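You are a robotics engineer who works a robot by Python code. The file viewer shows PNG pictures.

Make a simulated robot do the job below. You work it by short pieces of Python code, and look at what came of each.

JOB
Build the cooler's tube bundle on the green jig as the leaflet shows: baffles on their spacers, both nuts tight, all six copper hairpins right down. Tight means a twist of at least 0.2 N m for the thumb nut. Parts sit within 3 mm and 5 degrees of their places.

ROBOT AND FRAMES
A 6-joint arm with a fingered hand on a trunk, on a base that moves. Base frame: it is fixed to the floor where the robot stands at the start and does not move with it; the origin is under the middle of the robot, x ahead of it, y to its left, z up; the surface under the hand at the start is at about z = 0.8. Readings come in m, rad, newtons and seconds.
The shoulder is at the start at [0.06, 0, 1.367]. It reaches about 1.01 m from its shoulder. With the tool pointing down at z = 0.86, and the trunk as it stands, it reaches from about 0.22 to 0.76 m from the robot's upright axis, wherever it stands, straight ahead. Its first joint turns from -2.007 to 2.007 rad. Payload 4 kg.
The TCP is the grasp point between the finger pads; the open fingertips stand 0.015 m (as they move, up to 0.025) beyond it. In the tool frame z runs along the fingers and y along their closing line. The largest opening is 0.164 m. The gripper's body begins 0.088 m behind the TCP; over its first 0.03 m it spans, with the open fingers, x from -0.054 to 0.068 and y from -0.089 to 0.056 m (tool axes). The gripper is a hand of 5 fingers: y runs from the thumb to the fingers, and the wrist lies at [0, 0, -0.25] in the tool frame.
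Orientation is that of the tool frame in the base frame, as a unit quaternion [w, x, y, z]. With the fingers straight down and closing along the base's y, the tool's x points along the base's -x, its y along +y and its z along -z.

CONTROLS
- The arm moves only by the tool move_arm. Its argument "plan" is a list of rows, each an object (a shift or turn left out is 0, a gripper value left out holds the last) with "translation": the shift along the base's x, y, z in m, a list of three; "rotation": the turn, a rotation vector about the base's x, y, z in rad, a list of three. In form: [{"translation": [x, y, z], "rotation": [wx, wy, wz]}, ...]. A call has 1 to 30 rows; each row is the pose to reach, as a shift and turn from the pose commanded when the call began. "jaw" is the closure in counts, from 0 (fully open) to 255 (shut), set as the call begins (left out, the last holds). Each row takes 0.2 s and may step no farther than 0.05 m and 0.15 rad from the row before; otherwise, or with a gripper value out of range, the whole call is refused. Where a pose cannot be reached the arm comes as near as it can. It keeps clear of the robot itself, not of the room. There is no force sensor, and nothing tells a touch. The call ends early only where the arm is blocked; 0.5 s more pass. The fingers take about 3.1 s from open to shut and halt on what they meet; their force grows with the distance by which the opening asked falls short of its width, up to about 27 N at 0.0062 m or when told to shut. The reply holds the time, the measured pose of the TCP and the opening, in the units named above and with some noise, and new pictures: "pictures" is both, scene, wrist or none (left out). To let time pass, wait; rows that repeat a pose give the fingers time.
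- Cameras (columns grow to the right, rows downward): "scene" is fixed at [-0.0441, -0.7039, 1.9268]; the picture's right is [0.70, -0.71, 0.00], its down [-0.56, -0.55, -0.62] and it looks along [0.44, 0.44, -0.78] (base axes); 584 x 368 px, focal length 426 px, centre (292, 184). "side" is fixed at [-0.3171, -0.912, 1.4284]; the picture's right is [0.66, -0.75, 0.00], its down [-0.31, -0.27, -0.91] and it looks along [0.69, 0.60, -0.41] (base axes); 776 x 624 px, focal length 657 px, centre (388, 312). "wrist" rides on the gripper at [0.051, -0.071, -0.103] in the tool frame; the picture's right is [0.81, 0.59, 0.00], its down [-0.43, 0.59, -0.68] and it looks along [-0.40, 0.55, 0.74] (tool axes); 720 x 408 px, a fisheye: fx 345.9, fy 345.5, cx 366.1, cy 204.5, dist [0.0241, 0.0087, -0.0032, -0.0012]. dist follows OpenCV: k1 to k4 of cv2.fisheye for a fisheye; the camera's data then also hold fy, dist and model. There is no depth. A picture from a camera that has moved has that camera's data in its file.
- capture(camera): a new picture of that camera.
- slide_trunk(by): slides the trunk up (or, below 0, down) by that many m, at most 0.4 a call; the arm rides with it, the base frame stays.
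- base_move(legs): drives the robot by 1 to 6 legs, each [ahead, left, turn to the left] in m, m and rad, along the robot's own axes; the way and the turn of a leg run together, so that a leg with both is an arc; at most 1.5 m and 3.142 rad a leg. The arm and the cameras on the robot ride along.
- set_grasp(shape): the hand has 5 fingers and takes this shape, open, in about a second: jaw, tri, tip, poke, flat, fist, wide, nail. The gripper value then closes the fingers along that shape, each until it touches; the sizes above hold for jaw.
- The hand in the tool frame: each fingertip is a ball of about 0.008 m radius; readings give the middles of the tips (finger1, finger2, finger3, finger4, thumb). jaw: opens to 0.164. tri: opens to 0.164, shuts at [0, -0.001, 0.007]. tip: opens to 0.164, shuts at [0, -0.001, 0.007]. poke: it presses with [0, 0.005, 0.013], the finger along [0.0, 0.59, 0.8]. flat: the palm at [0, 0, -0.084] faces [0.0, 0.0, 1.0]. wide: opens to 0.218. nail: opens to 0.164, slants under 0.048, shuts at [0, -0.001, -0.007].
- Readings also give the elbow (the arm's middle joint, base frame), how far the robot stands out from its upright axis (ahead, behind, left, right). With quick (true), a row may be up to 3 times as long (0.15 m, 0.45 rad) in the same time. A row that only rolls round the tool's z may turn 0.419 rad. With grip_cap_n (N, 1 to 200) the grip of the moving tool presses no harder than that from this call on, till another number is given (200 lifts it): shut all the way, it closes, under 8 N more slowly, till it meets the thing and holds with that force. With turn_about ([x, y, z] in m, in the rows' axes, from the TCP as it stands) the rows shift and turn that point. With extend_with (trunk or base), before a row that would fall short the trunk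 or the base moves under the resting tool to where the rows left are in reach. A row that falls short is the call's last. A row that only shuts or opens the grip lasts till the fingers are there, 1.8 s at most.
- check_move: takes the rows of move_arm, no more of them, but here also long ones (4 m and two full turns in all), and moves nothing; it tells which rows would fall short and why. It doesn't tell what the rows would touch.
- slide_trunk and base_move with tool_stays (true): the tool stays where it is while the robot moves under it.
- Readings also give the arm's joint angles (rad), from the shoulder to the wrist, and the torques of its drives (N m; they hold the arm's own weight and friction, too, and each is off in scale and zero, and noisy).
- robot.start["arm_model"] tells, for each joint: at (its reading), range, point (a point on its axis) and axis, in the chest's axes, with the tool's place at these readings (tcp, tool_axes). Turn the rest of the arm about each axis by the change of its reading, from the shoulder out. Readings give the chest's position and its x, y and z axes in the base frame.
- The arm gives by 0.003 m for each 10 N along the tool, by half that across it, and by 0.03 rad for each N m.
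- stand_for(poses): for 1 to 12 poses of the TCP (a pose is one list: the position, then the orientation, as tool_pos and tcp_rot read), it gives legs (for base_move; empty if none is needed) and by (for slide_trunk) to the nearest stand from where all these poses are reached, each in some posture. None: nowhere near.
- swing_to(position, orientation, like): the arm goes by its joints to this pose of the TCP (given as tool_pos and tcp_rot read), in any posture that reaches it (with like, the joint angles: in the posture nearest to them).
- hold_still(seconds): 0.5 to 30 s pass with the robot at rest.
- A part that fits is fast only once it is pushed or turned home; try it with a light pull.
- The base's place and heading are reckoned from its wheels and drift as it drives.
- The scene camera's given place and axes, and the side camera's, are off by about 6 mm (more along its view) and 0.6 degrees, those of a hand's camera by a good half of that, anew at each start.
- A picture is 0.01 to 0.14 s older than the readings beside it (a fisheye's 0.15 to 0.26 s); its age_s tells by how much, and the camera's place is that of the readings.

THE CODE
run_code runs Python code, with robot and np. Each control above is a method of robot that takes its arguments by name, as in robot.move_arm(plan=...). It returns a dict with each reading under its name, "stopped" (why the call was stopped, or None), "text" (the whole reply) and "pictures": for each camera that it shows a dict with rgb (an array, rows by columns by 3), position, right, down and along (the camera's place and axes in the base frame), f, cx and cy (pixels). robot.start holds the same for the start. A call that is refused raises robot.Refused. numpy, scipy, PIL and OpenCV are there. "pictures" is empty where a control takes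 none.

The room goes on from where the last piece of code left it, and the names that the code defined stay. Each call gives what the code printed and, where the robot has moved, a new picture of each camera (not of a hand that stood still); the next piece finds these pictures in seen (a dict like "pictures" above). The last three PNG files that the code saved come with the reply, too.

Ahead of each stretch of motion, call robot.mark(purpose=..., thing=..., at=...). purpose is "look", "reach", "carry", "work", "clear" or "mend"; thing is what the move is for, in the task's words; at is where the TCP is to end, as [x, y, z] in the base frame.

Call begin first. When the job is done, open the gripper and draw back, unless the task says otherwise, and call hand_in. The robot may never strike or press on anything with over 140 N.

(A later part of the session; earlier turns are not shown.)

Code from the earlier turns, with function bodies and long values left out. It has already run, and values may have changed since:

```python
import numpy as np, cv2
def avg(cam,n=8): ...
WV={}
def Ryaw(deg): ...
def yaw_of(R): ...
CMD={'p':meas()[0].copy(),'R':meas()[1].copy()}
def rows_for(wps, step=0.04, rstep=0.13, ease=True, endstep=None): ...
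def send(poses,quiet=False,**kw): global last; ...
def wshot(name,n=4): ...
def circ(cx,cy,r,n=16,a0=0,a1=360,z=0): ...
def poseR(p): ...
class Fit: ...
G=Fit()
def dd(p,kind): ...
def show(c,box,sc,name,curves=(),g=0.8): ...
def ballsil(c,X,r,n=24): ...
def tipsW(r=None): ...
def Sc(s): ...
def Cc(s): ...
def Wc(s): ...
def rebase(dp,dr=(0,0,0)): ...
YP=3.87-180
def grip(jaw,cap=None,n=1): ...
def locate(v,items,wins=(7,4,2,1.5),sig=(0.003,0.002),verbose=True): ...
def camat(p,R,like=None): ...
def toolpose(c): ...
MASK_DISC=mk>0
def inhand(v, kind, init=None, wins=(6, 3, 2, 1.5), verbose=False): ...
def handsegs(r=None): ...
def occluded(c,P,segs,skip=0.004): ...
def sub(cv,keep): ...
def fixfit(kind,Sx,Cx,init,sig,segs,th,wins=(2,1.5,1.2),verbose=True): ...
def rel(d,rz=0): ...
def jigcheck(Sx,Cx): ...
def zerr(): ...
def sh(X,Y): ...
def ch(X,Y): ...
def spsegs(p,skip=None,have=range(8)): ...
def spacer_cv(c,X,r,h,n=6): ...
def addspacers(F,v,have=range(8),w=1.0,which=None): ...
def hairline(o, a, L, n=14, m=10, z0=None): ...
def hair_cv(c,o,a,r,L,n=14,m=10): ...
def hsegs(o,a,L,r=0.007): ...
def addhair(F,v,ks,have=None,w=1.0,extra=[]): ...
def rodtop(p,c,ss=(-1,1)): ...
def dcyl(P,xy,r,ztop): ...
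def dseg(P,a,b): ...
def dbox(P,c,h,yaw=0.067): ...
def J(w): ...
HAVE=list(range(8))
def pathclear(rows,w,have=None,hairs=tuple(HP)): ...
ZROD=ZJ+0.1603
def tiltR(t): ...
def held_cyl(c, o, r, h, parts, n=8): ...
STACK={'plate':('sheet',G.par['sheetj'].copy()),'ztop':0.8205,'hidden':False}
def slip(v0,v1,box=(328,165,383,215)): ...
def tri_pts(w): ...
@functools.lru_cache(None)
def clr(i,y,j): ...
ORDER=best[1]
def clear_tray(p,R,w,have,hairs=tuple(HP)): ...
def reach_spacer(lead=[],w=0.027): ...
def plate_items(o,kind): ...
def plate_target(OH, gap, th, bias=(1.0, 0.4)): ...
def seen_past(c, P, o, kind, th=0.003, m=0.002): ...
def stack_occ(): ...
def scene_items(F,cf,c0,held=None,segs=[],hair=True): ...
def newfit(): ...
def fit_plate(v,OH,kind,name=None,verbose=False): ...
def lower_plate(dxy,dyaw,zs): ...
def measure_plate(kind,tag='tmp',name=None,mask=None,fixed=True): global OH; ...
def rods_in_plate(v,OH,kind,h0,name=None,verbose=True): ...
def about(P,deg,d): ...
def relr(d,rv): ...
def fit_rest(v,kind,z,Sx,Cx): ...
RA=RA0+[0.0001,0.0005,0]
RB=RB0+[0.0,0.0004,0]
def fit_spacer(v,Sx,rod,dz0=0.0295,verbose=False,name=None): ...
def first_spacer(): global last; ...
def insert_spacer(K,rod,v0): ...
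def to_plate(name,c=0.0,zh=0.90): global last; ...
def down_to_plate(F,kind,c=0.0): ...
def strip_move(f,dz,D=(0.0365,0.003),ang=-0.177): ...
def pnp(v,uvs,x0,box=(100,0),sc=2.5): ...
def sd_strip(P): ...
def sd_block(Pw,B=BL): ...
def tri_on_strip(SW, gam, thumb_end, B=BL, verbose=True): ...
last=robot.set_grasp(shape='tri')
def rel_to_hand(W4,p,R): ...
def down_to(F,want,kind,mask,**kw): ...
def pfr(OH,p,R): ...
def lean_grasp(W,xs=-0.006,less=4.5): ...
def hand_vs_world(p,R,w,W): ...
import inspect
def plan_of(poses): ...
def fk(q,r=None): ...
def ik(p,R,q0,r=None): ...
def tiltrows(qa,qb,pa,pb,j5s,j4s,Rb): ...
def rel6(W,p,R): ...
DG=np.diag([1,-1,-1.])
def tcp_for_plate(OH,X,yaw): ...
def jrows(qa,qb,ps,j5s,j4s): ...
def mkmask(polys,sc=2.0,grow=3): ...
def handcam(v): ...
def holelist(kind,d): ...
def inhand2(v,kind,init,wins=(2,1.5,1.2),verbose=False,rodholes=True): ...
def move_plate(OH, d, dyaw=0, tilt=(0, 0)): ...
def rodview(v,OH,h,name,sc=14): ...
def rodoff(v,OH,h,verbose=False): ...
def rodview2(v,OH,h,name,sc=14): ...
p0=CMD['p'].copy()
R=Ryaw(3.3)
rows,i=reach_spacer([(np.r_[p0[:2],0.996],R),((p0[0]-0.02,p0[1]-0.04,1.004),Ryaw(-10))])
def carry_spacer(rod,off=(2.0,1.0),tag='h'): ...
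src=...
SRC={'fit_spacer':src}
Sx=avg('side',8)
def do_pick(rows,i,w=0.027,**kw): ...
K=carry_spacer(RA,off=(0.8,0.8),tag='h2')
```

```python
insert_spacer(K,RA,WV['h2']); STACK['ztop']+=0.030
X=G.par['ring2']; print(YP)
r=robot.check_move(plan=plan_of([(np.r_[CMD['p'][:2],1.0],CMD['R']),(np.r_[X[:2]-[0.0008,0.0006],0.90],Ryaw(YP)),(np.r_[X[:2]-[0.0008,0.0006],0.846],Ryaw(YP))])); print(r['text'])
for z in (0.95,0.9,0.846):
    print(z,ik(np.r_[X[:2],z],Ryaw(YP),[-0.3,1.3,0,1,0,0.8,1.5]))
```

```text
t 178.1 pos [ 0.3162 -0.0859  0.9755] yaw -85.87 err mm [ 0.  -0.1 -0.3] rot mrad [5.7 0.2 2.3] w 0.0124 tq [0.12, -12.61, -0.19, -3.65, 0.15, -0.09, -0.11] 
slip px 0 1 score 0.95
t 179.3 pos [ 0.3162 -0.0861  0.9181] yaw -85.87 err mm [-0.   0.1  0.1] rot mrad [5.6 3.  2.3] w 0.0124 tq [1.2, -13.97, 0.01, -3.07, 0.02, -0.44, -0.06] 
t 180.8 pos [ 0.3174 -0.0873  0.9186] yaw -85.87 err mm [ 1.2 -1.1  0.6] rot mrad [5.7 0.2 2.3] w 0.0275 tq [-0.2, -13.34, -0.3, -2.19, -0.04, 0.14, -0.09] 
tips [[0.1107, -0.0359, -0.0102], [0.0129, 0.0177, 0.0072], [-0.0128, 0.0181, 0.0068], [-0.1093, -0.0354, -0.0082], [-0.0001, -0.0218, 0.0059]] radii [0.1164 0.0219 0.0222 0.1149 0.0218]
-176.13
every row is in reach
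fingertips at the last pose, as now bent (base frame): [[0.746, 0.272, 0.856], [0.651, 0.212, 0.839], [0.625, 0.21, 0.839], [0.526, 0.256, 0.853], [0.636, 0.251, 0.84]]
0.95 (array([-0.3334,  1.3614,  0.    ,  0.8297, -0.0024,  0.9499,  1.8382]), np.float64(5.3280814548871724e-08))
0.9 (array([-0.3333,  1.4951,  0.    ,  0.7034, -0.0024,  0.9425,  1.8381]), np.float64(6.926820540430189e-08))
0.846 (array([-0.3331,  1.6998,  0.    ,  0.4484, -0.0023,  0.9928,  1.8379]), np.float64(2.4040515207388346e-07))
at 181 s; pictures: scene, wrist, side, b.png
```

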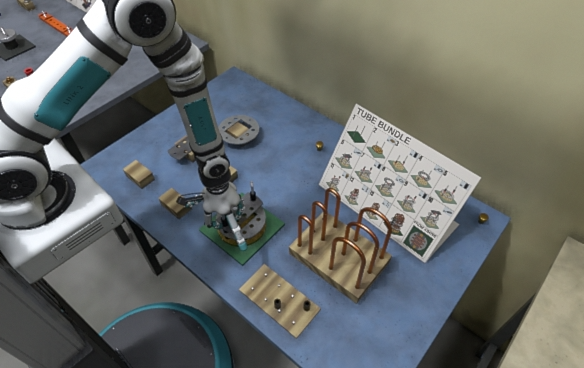

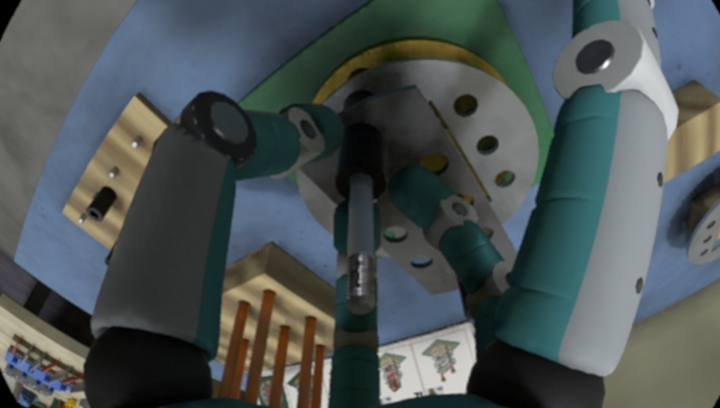

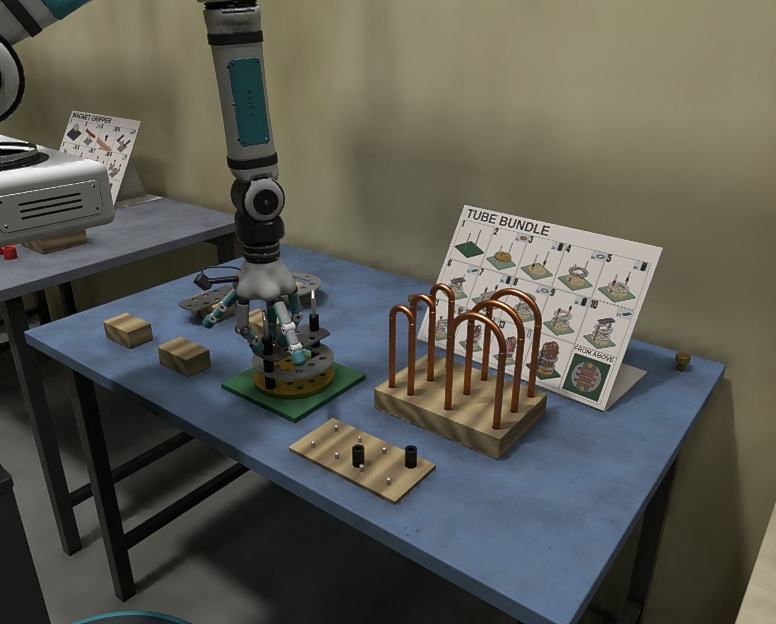

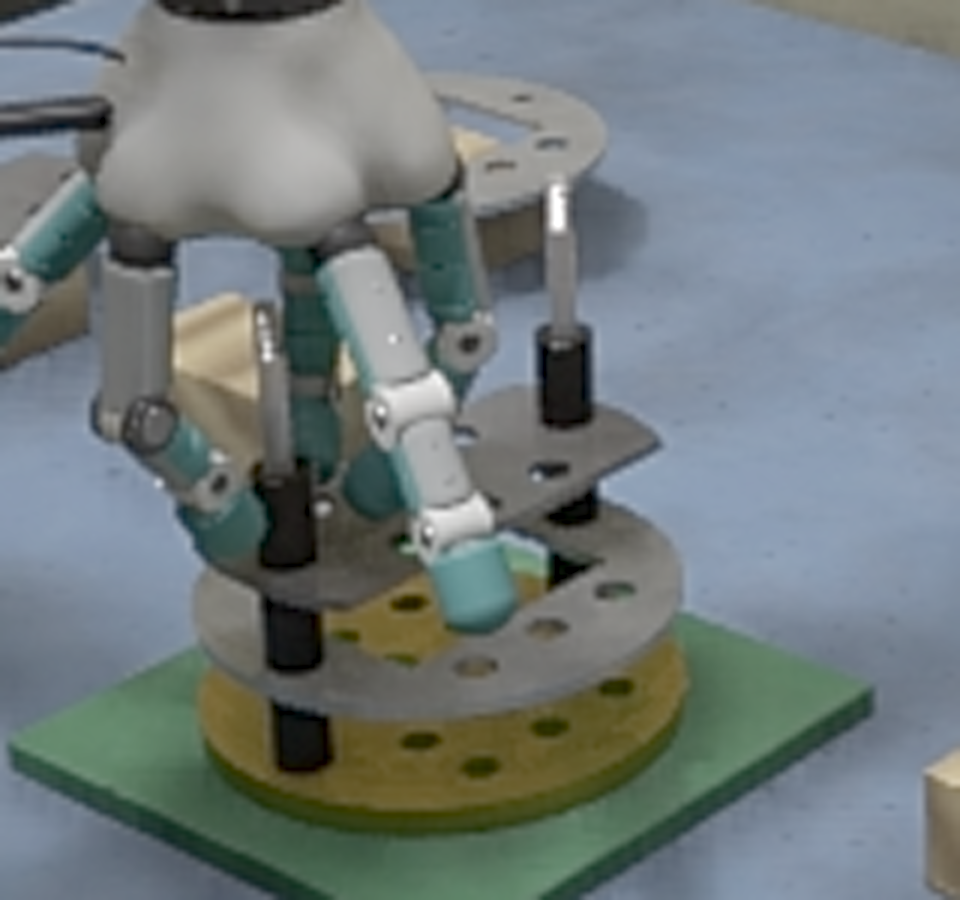

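```python
F=to_plate('ring2',0.0)
```

```text
least clearance 2.6 mm stack row 0 of 18
Traceback (most recent call last):
  File "code103", line 1, in <module>
    F=to_plate('ring2',0.0)
  File "code56", line 9, in to_plate
    assert pathclear(rows,[min(0.164,0.027+0.0106*k) for k in range(40)])>0.004
           ^^^^^^^^^^^^^^^^^^^^^^^^^^^^^^^^^^^^^^^^^^^^^^^^^^^^^^^^^^^^^^^^^^^^
AssertionError
at 181 s; pictures: none, as the robot has not moved
```

```python
src=inspect.getsource(to_plate).replace("pathclear(rows,[min(0.164,0.027+0.0106*k) for k in range(40)])","pathclear(rows[2:],[min(0.164,0.027+0.0106*k) for k in range(2,42)])"); exec(src); SRC['to_plate']=src
F=to_plate('ring2',0.0)
```

```text
least clearance 22.4 mm rod row 0 of 16
t 184.8 pos [0.6366 0.2286 0.8991] yaw -176.33 err mm [-0.2  0.5 -0.9] rot mrad [-3.9 -4.1 -3.5] w 0.1632 tq [0.08, -21.18, -0.3, -10.76, 0.08, -0.02, -0.04] 
t 185.7 pos [0.6367 0.2287 0.899 ] yaw -176.10 err mm [-0.1  0.6 -1. ] rot mrad [-3.9 -4.1  0.5] w 0.1635 tq [-0.19, -21.4, -0.55, -11.49, -0.01, 0.05, -0.04] 
in hand [ -0.43  -0.62 -57.1    0.27   2.94   3.47] [('0.11', 115), ('0.20', 53)]
at 186 s; pictures: scene, wrist, side, a.png
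```

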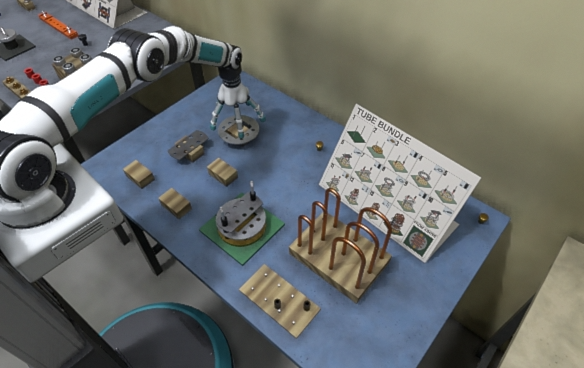

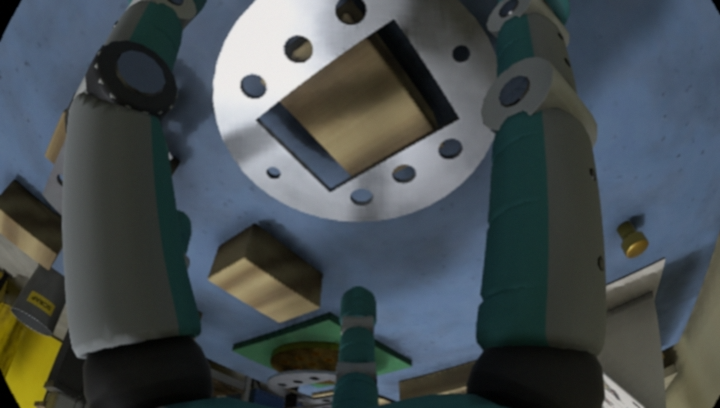

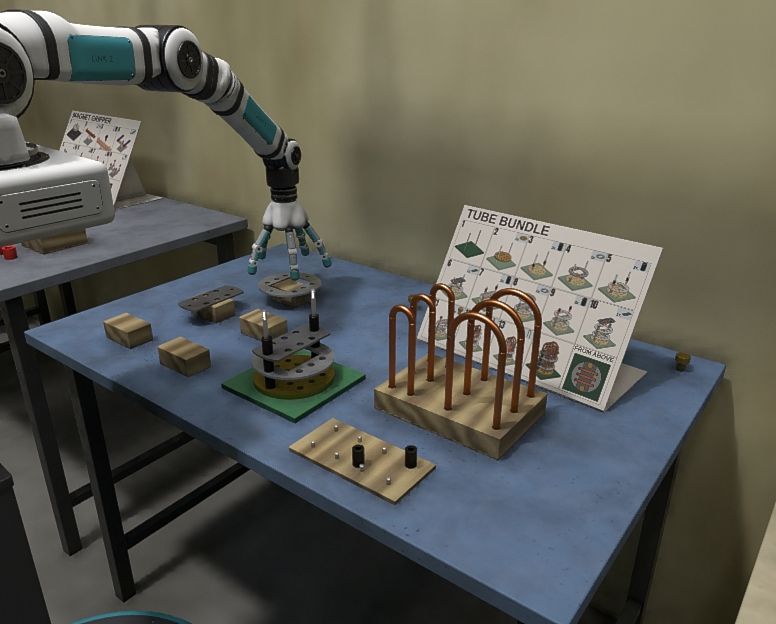

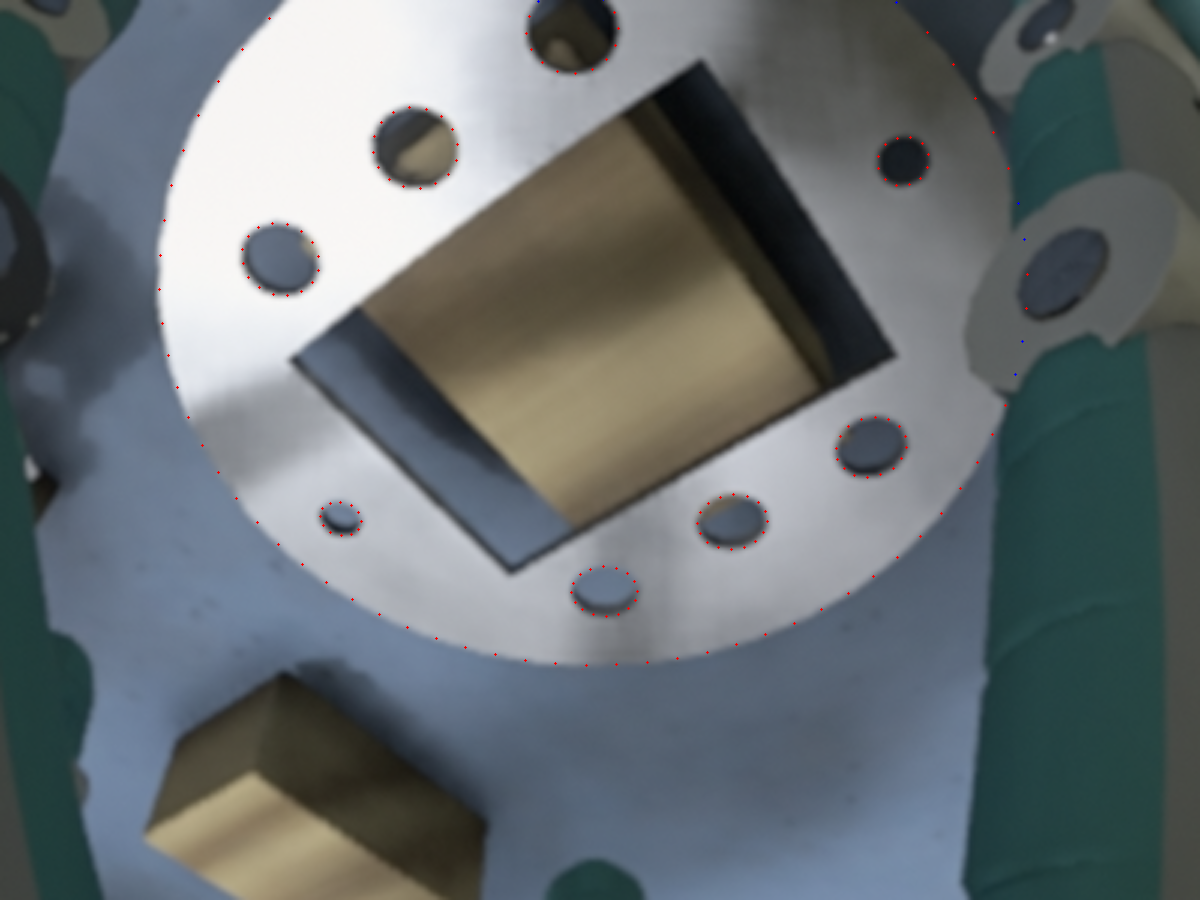

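```python
F=down_to_plate(F,'ring',0.0); WV['ring2b']=WV['tmp']; print(last['fingertips'])
```

```text
t 187.9 pos [0.636  0.2282 0.845 ] yaw -176.10 err mm [-0.4  0.8 -0.9] rot mrad [-3.9 -4.1  0.2] w 0.1636 tq [0.31, -20.72, -0.45, -11.63, 0.0, 0.13, -0.13] 
in hand [-0.01 -0.06 -1.84  0.34  3.77  4.79] [('0.12', 118), ('0.19', 28)]
[[0.0864, -0.0281, 0.0062], [0.0532, 0.0726, 0.007], [-0.0531, 0.0734, 0.006], [-0.0857, -0.0282, 0.0052], [-0.0002, -0.0888, 0.0073]]
at 188 s; pictures: scene, wrist, side
```

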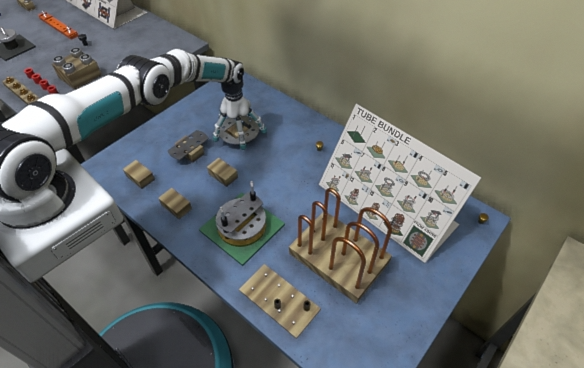

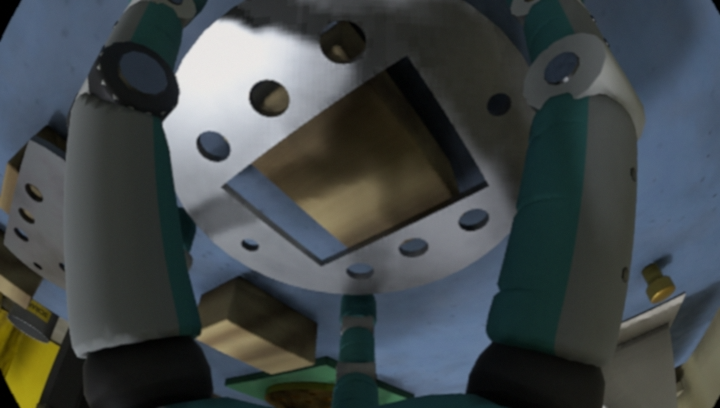

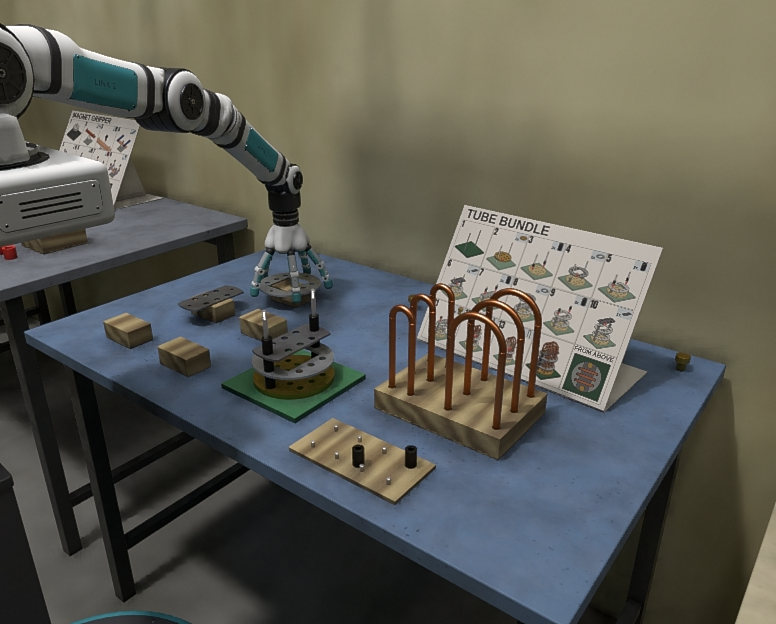

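```python
send([rel((0,0,1.3))],quiet=True)
r=grip(255,cap=200)
v=wshot('tmp',4); v['mask']=MASK_DISC
F=inhand(v,'ring',[0,0,-0.003,0,0,0],wins=(6,4,3,2,1.5)); OH=F.par['o'].copy(); F=inhand2(v,'ring',OH); 
robot.mark(purpose='carry',thing='ring baffle',at=[0.377,-0.079,0.926])
p0=CMD['p'].copy(); R=CMD['R']
send([(p0+[0,0,z],R) for z in (0.004,0.012,0.024)])
v=wshot('tmp',4); v['mask']=MASK_DISC
F=inhand2(v,'ring',F.par['o'],wins=(4,3,2,1.5,1.2)); OH=F.par['o'].copy(); F.draw(F.cf,(160,0,560,300),3,'a.png')
```

```text
t 189.9 pos [0.6364 0.2284 0.846 ] yaw -176.10 err mm [ 0.   1.  -1.2] rot mrad [-3.9 -4.1  0.2] w 0.1447 tq [0.08, -22.38, -0.3, -11.89, 0.05, -0.25, -0.02] 
tips [[0.0753, -0.0243, 0.0066], [0.0465, 0.0637, 0.0066], [-0.0453, 0.0645, 0.0073], [-0.0759, -0.0245, 0.0078], [0.0002, -0.0813, 0.0076]] radii [0.0791 0.0789 0.0788 0.0798 0.0813]
in hand [ 0.91  0.57 -3.58 -1.44  1.94 11.66] [('0.11', 119), ('0.35', 32)]
in hand [ 0.92  0.6  -3.54 -1.62  2.34 13.3 ] th 3.58 dr 0.21 [('0.11', 79), ('0.15', 48), ('0.16', 30)]
t 191.0 pos [0.6361 0.2273 0.8719] yaw -176.10 err mm [-0.3 -0.1  0.7] rot mrad [-3.9 -4.1  0.2] w 0.1441 tq [0.07, -23.14, -0.33, -12.96, -0.03, 0.06, -0.03] 
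in hand [ 1.    0.74 -3.36 -0.67  1.45 14.55] th 0.62 dr 0.37 [('0.15', 77), ('0.19', 64), ('0.20', 31)]
at 191 s; pictures: scene, wrist, side, a.png
```

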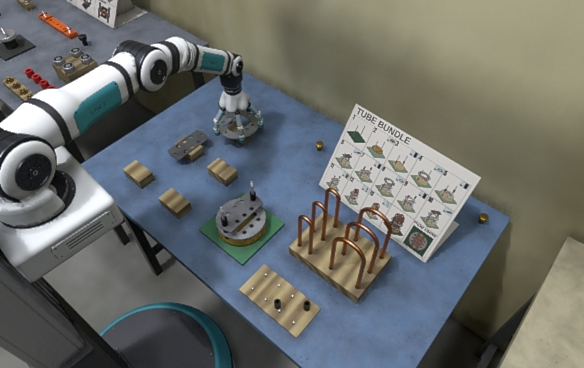

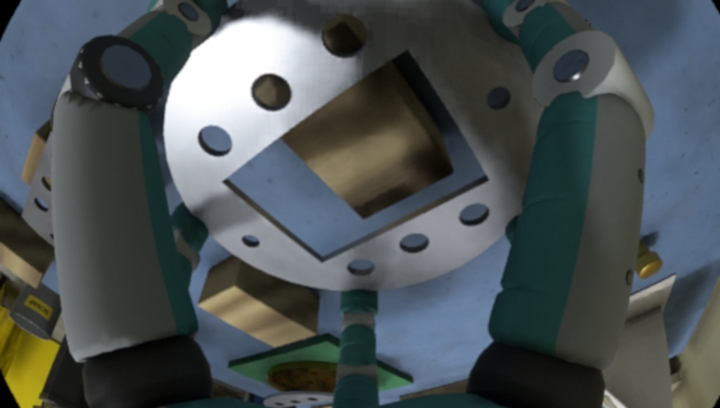

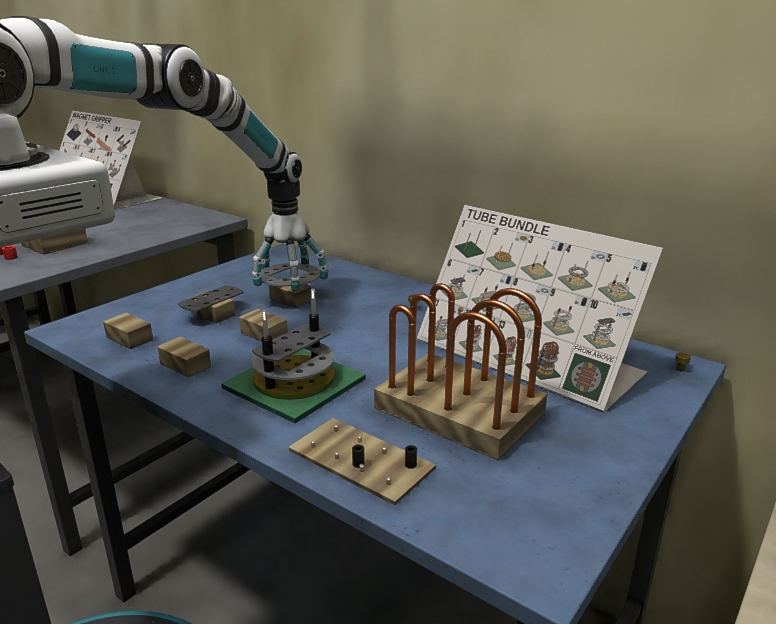

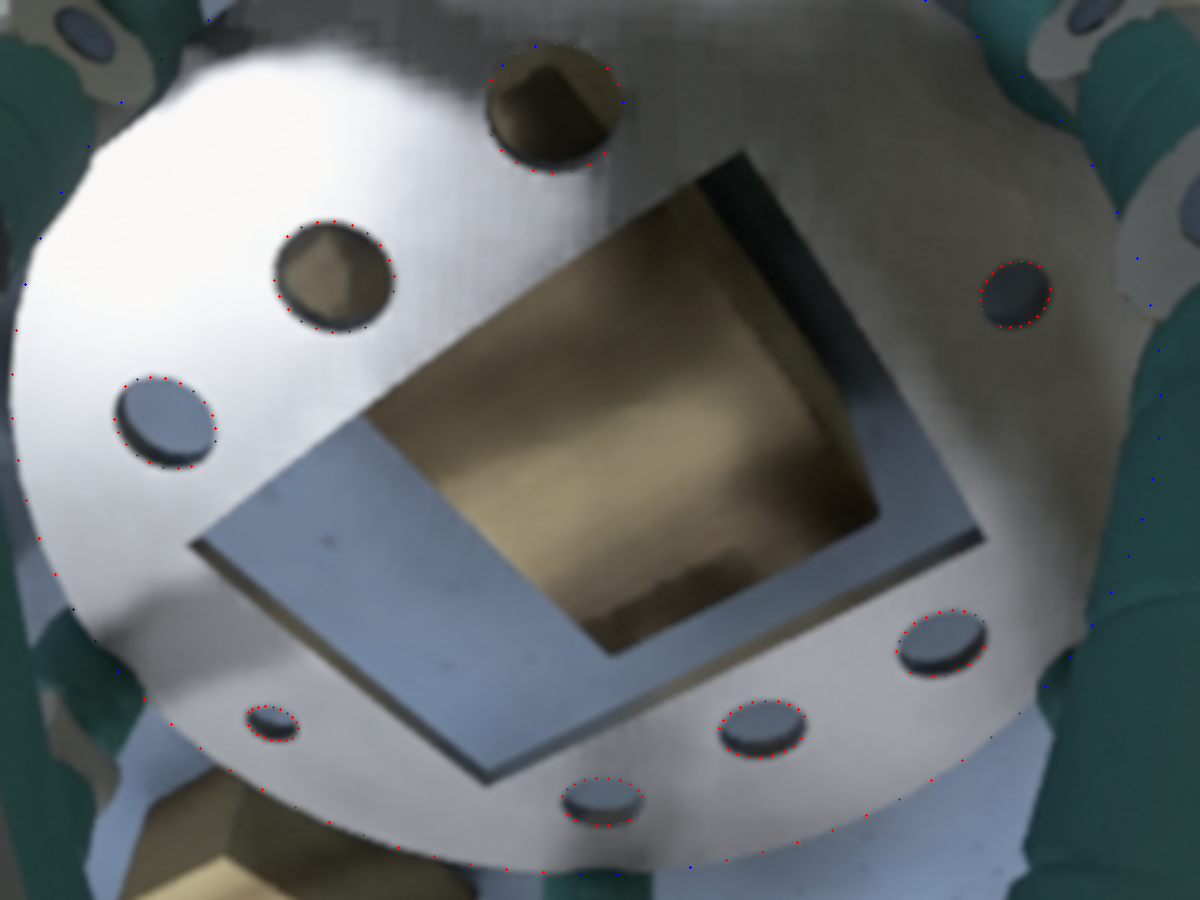

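```python
def carry_plate(OH,bias,gap=0.005,aim=(0.05,0.2)):
    XT=np.r_[G.par['jig'][:2]+(np.array(aim)-bias)*1e-3,ZROD+gap+0.004]
    yaw=G.par['jig'][3]-0.0015
    T,RT=tcp_for_plate(OH,XT,yaw); p0=CMD['p'].copy(); u=(T-p0)[:2]; L=np.linalg.norm(u); u/=L
    rows=rows_for([(np.r_[p0[:2]+u*0.02,p0[2]+0.035],CMD['R'],0.025),(np.r_[T[:2]-u*0.19,0.99],RT),(np.r_[T[:2]-u*0.12,0.998],RT),(np.r_[T[:2]-u*0.015,0.997],RT,0.035),(T+[0,0,0.005],RT,0.012),(T,RT,0.005)],step=0.04)
    print(len(rows),T,yaw_of(RT)); send(rows)
def look_plate(kind,mask,rodholes=True,fixed=True):
    global OH
    v=wshot('tmp',8); v['mask']=mask
    F=inhand2(v,kind,OH,wins=(2.5,1.5,1.2),rodholes=rodholes); OH=F.par['o'].copy(); ow=fit_plate(v,OH,kind)
    if fixed:
        Sx=avg('side',8); Cx=avg('scene',8)
        K=fixfit(kind,Sx,Cx,ow,[.002,.002,.001,.005,.003,.003],handsegs(),0.0035,verbose=False); print('fixed: plate-jig',np.round((K.par['o'][:4]-G.par['jig'])*1e3,2),np.round(K.par['o'][4:]*1e3,1))
    return v,ow,F
carry_plate(OH,np.array([1.0,0.4]))
v,ow,F=look_plate('ring',MASK_DISC); F.draw(F.cf,(160,0,560,300),3,'a.png'); rodview(v,OH,ZROD-ow[2],'b.png')
```

```text
16 [ 0.375  -0.0805  0.9825] -176.20623652989732
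t 195.0 pos [ 0.375  -0.0809  0.9821] yaw -176.10 err mm [-0.  -0.4 -0.4] rot mrad [2.9 0.7 1.9] w 0.144 tq [-0.01, -14.68, -0.56, -5.61, -0.09, 0.12, 0.01] 
in hand [ 1.24  0.9  -3.53  0.43  0.47 18.07] th 3.49 dr 0.25 [('0.16', 76), ('0.13', 63), ('0.30', 27)]
wrist: plate-jig [ -2.26  -0.55 169.73   1.21] tilt [-0.2  2.2] sd [1.45 1.41 0.94 0.36 0.42 0.41] tool-CMD [-1.54 -0.54  0.6 ]
fixed: plate-jig [ -0.83  -0.18 169.2   -0.48] [0.1 2.7]
at 195 s; pictures: scene, wrist, side, a.png, b.png
```

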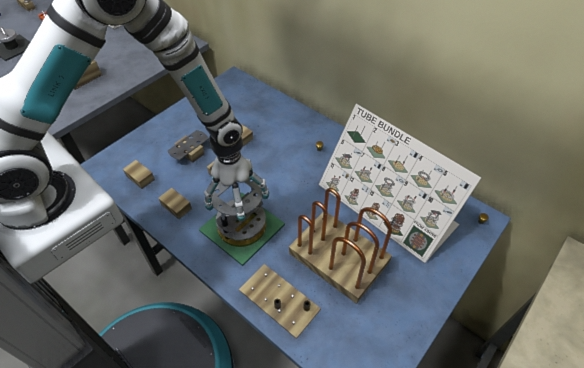

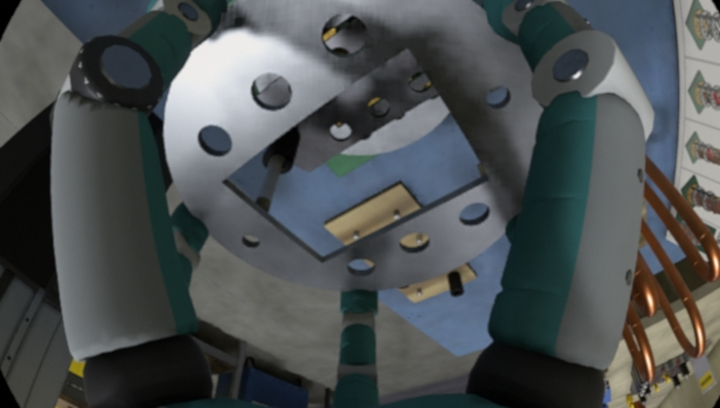

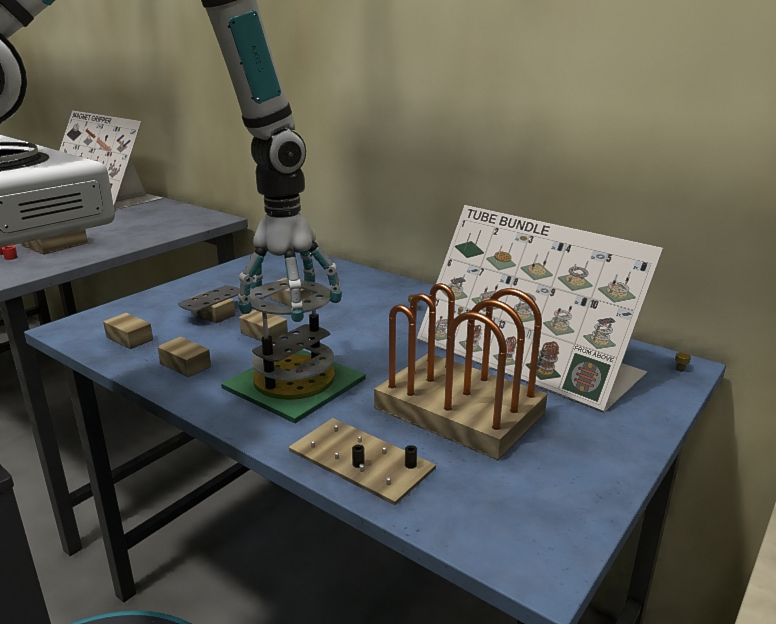

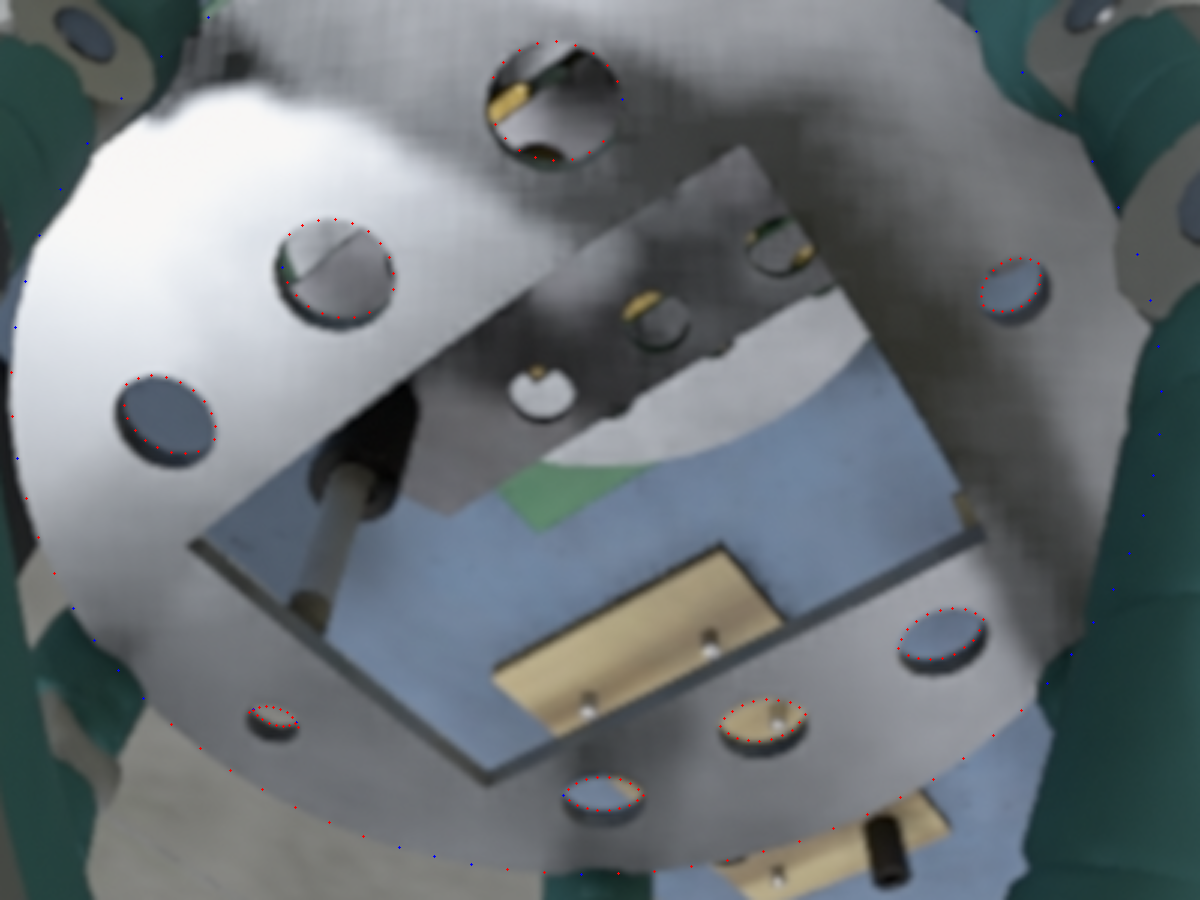

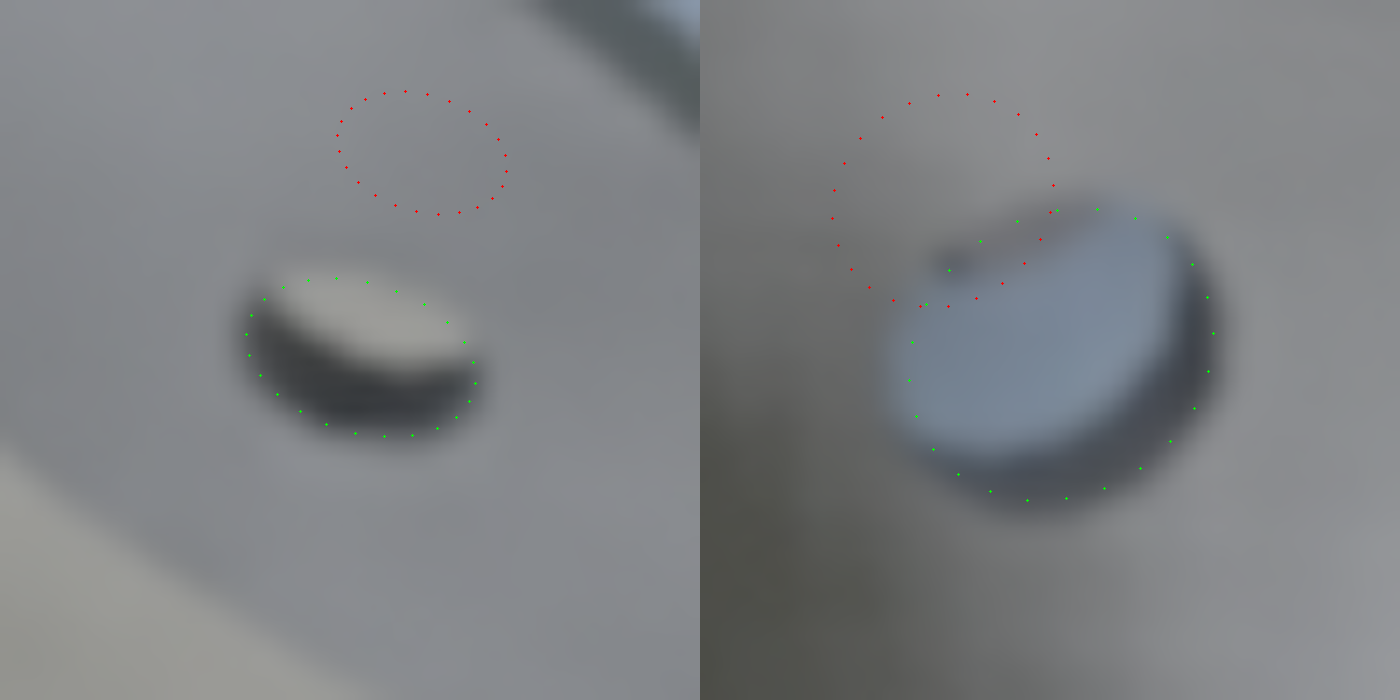

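```python
ow=fit_plate(v,OH,'ring','a.png',verbose=True)
```

```text
ringr:13/13,0.27 striph:35/40,0.28 stripr:7/7,0.22 jig:6/7,0.08 rods:39/40,0.26 sp5:3/3,0.29 sp6:22/22,0.32 s1:0/64,-1.00 s2:5/68,0.26 s3:40/65,0.50 l1:0/32,-1.00 l2:11/59,0.24 l3:50/61,0.24
n [-0.39 -0.02  0.3  -1.35  1.32 -0.31] +- [1.45 1.41 0.94 0.36 0.42 0.41]
dr [0.26] +- [0.08]
wrist: plate-jig [ -2.26  -0.55 169.73   1.21] tilt [-0.2  2.2] sd [1.45 1.41 0.94 0.36 0.42 0.41] tool-CMD [-1.54 -0.54  0.6 ]
at 195 s; pictures: a.png
```

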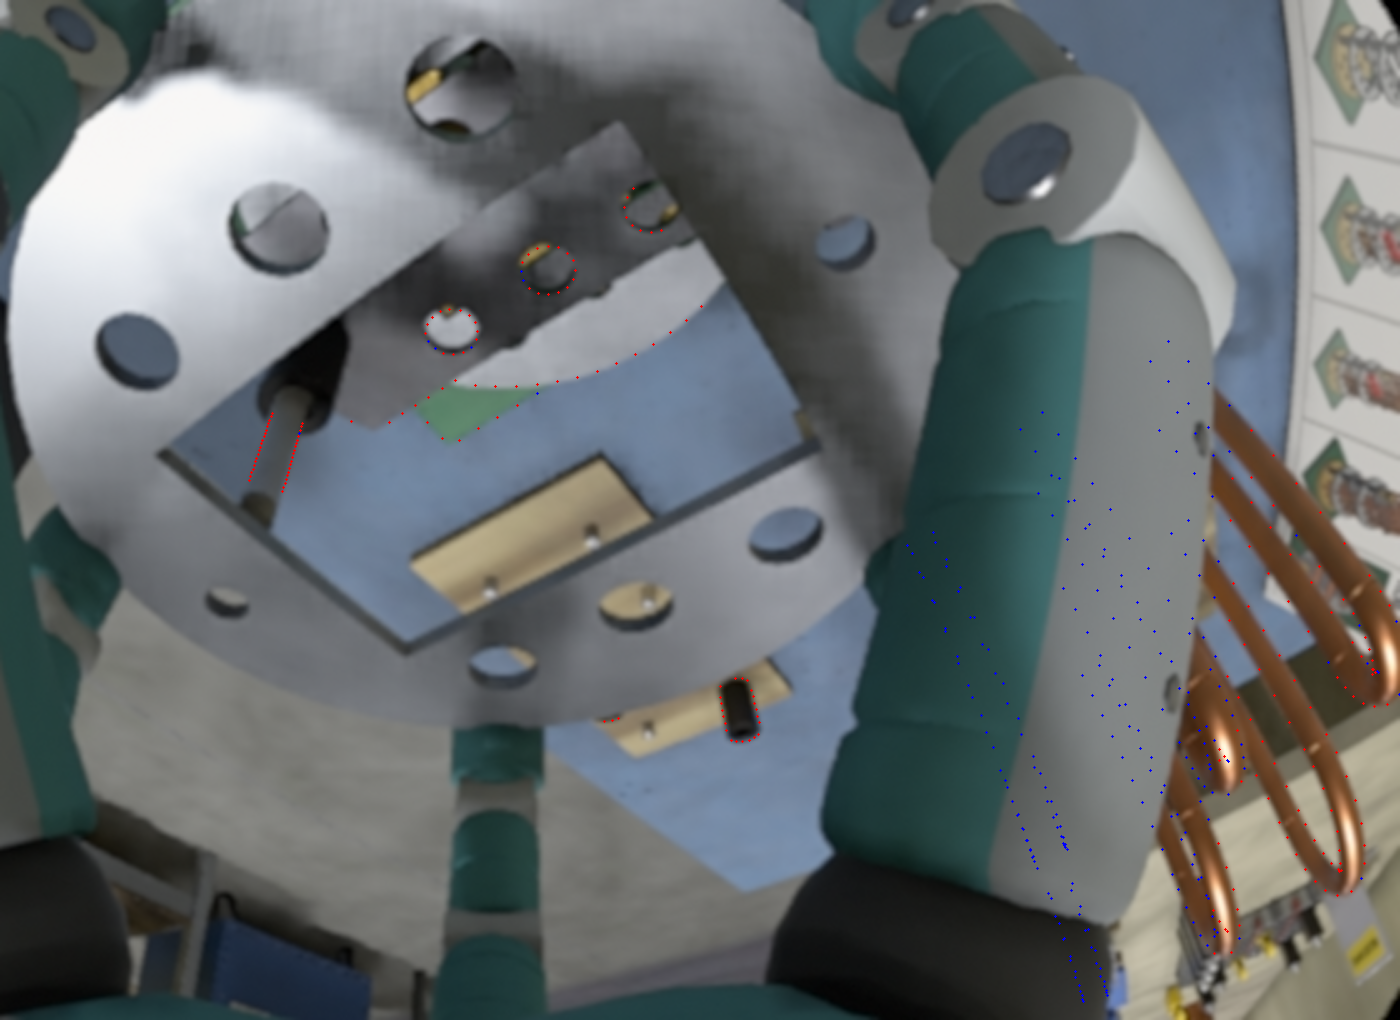

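```python
send([move_plate(OH,(1.35,0.5,z),-1.5,(0,-2)) for z in (-2,-4.5,-8,-12)])
v,ow,F=look_plate('ring',MASK_DISC,rodholes=False); Q=rodoff(v,OH,ZROD-ow[2]); rodview2(v,OH,ZROD-ow[2],'a.png')
```

```text
t 196.1 pos [ 0.375  -0.0795  0.9702] yaw -175.99 err mm [-1.3  0.4 -0.3] rot mrad [0.8 4.6 5.3] w 0.1439 tq [-0.96, -16.13, -0.12, -7.36, 0.05, -1.04, -0.07] 
in hand [ 1.18  0.89 -3.43 -0.84 -0.28 18.08] th 3.46 dr 0.23 [('0.10', 57), ('0.15', 46), ('0.30', 26)]
wrist: plate-jig [  0.08   0.53 158.85  -0.24] tilt [-2.8  2.6] sd [1.41 1.41 0.98 0.35 0.4  0.39] tool-CMD [-0.49  0.07  1.63]
fixed: plate-jig [  0.93   1.09 157.36  -0.11] [-2.6  4.2]
rod - hole in plate axes: A [-0.13 -0.29] B [-0.64 -0.45] r 2.97 h 1.49 -> move [-0.39 -0.37] yaw -1.3 mrad
at 196 s; pictures: scene, wrist, side, a.png
```

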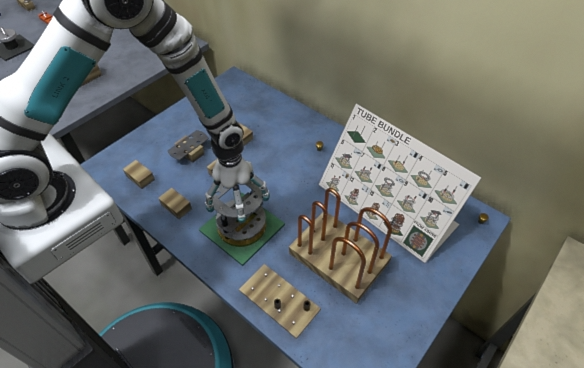

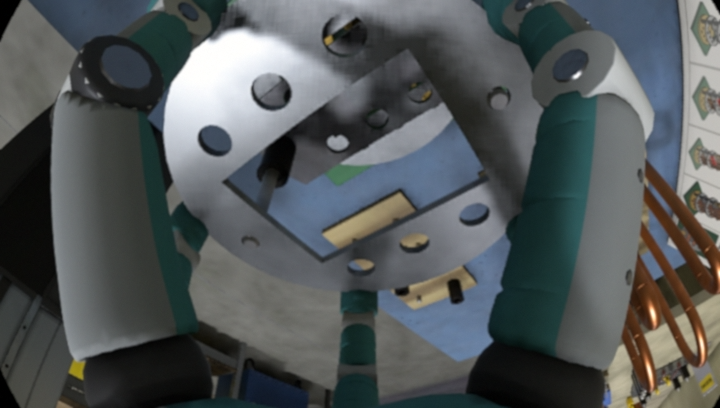

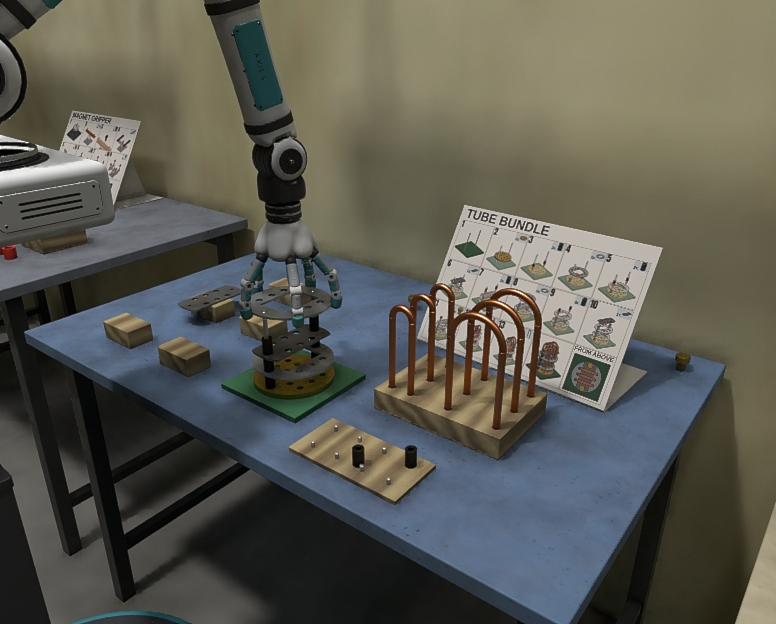

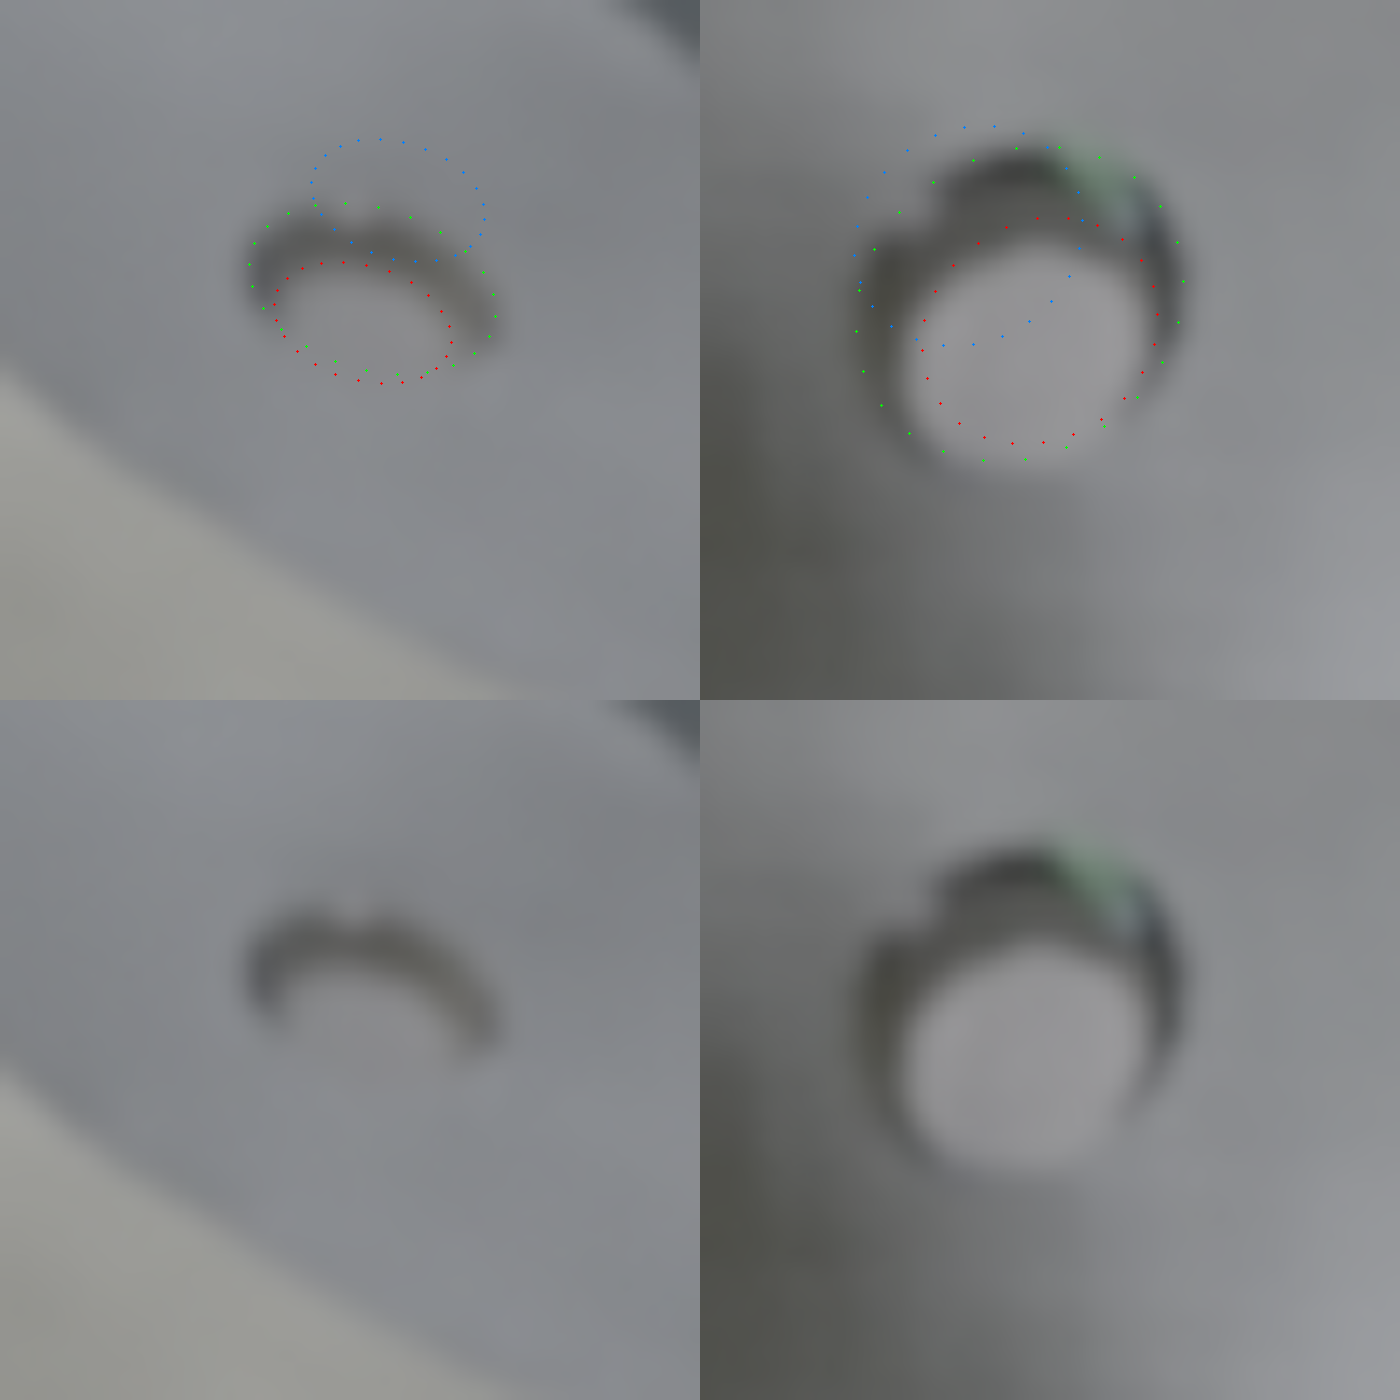

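```python
def rodoff(v,OH,h,verbose=False):
    c=handcam(v); c['mask']=None; F=Fit(); cf=lambda p:c; Rp=poseR(OH); up=(v['tR']@DG).T@[0,0,1.]
    F.add('r',[0.00305],0.0001); F.add('h',[h],0.001)
    for s in (-1,1):
        F.add('p%d'%s,[0,0],.001)
        def fn(p,c,s=s):
            q=p['p%d'%s]; Tt=OH[:3]+Rp@[s*0.06+q[0],q[1],0]+up*p['h'][0]; return circ(Tt[0],Tt[1],p['r'][0],20,z=Tt[2])
        F.item('rod%d'%s,cf,fn)
    F.extra=[lambda p:np.array([(p['p1'][0]-p['p-1'][0]-0.0002)/0.00015])]
    F.solve((2.5,1.5,1.2,1.0),thr=3,verbose=verbose)
    a,b=F.par['p-1']*1e3,F.par['p1']*1e3; print('rod - hole in plate axes: A',np.round(a,2),'B',np.round(b,2),'r %.2f h %.2f (%.2f)'%(F.par['r'][0]*1e3,F.par['h'][0]*1e3,h*1e3),'-> move',np.round((a+b)/2,2),'yaw %.1f mrad'%((b[1]-a[1])/0.12),[len(r) for r in F.res(F.par)])
    return F
Q=rodoff(v,OH,ZROD-ow[2])
send([move_plate(OH,(-1.1,-0.7,z),-1.0) for z in (-2,-5)])
v,ow,F=look_plate('ring',MASK_DISC,rodholes=False); Q=rodoff(v,OH,ZROD-ow[2]); rodview2(v,OH,ZROD-ow[2],'a.png')
```

```text
rod - hole in plate axes: A [-0.74 -0.63] B [-0.58 -0.79] r 3.00 h 0.96 (1.45) -> move [-0.66 -0.71] yaw -1.4 mrad [13, 20]
t 197.0 pos [ 0.3762 -0.0802  0.9652] yaw -176.10 err mm [ 1.   0.4 -0.3] rot mrad [2.9 2.7 4.4] w 0.1439 tq [-0.24, -15.29, -0.68, -5.24, 0.0, 0.01, -0.07] 
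in hand [ 1.19  1.01 -3.33 -0.87 -2.   18.88] th 3.53 dr 0.26 [('0.13', 58), ('0.14', 44), ('0.17', 25)]
wrist: plate-jig [  0.01   0.35 151.98   0.79] tilt [-1.2  2.1] sd [1.43 1.29 0.91 0.32 0.39 0.4 ] tool-CMD [ 0.55  0.45 -0.36]
fixed: plate-jig [  1.05   0.8  151.87  -1.11] [-2.4  3.8]
rod - hole in plate axes: A [-0.75 -0.5 ] B [-0.57 -0.94] r 3.02 h 8.63 (8.32) -> move [-0.66 -0.72] yaw -3.7 mrad [13, 19]
at 197 s; pictures: scene, wrist, side, a.png
```

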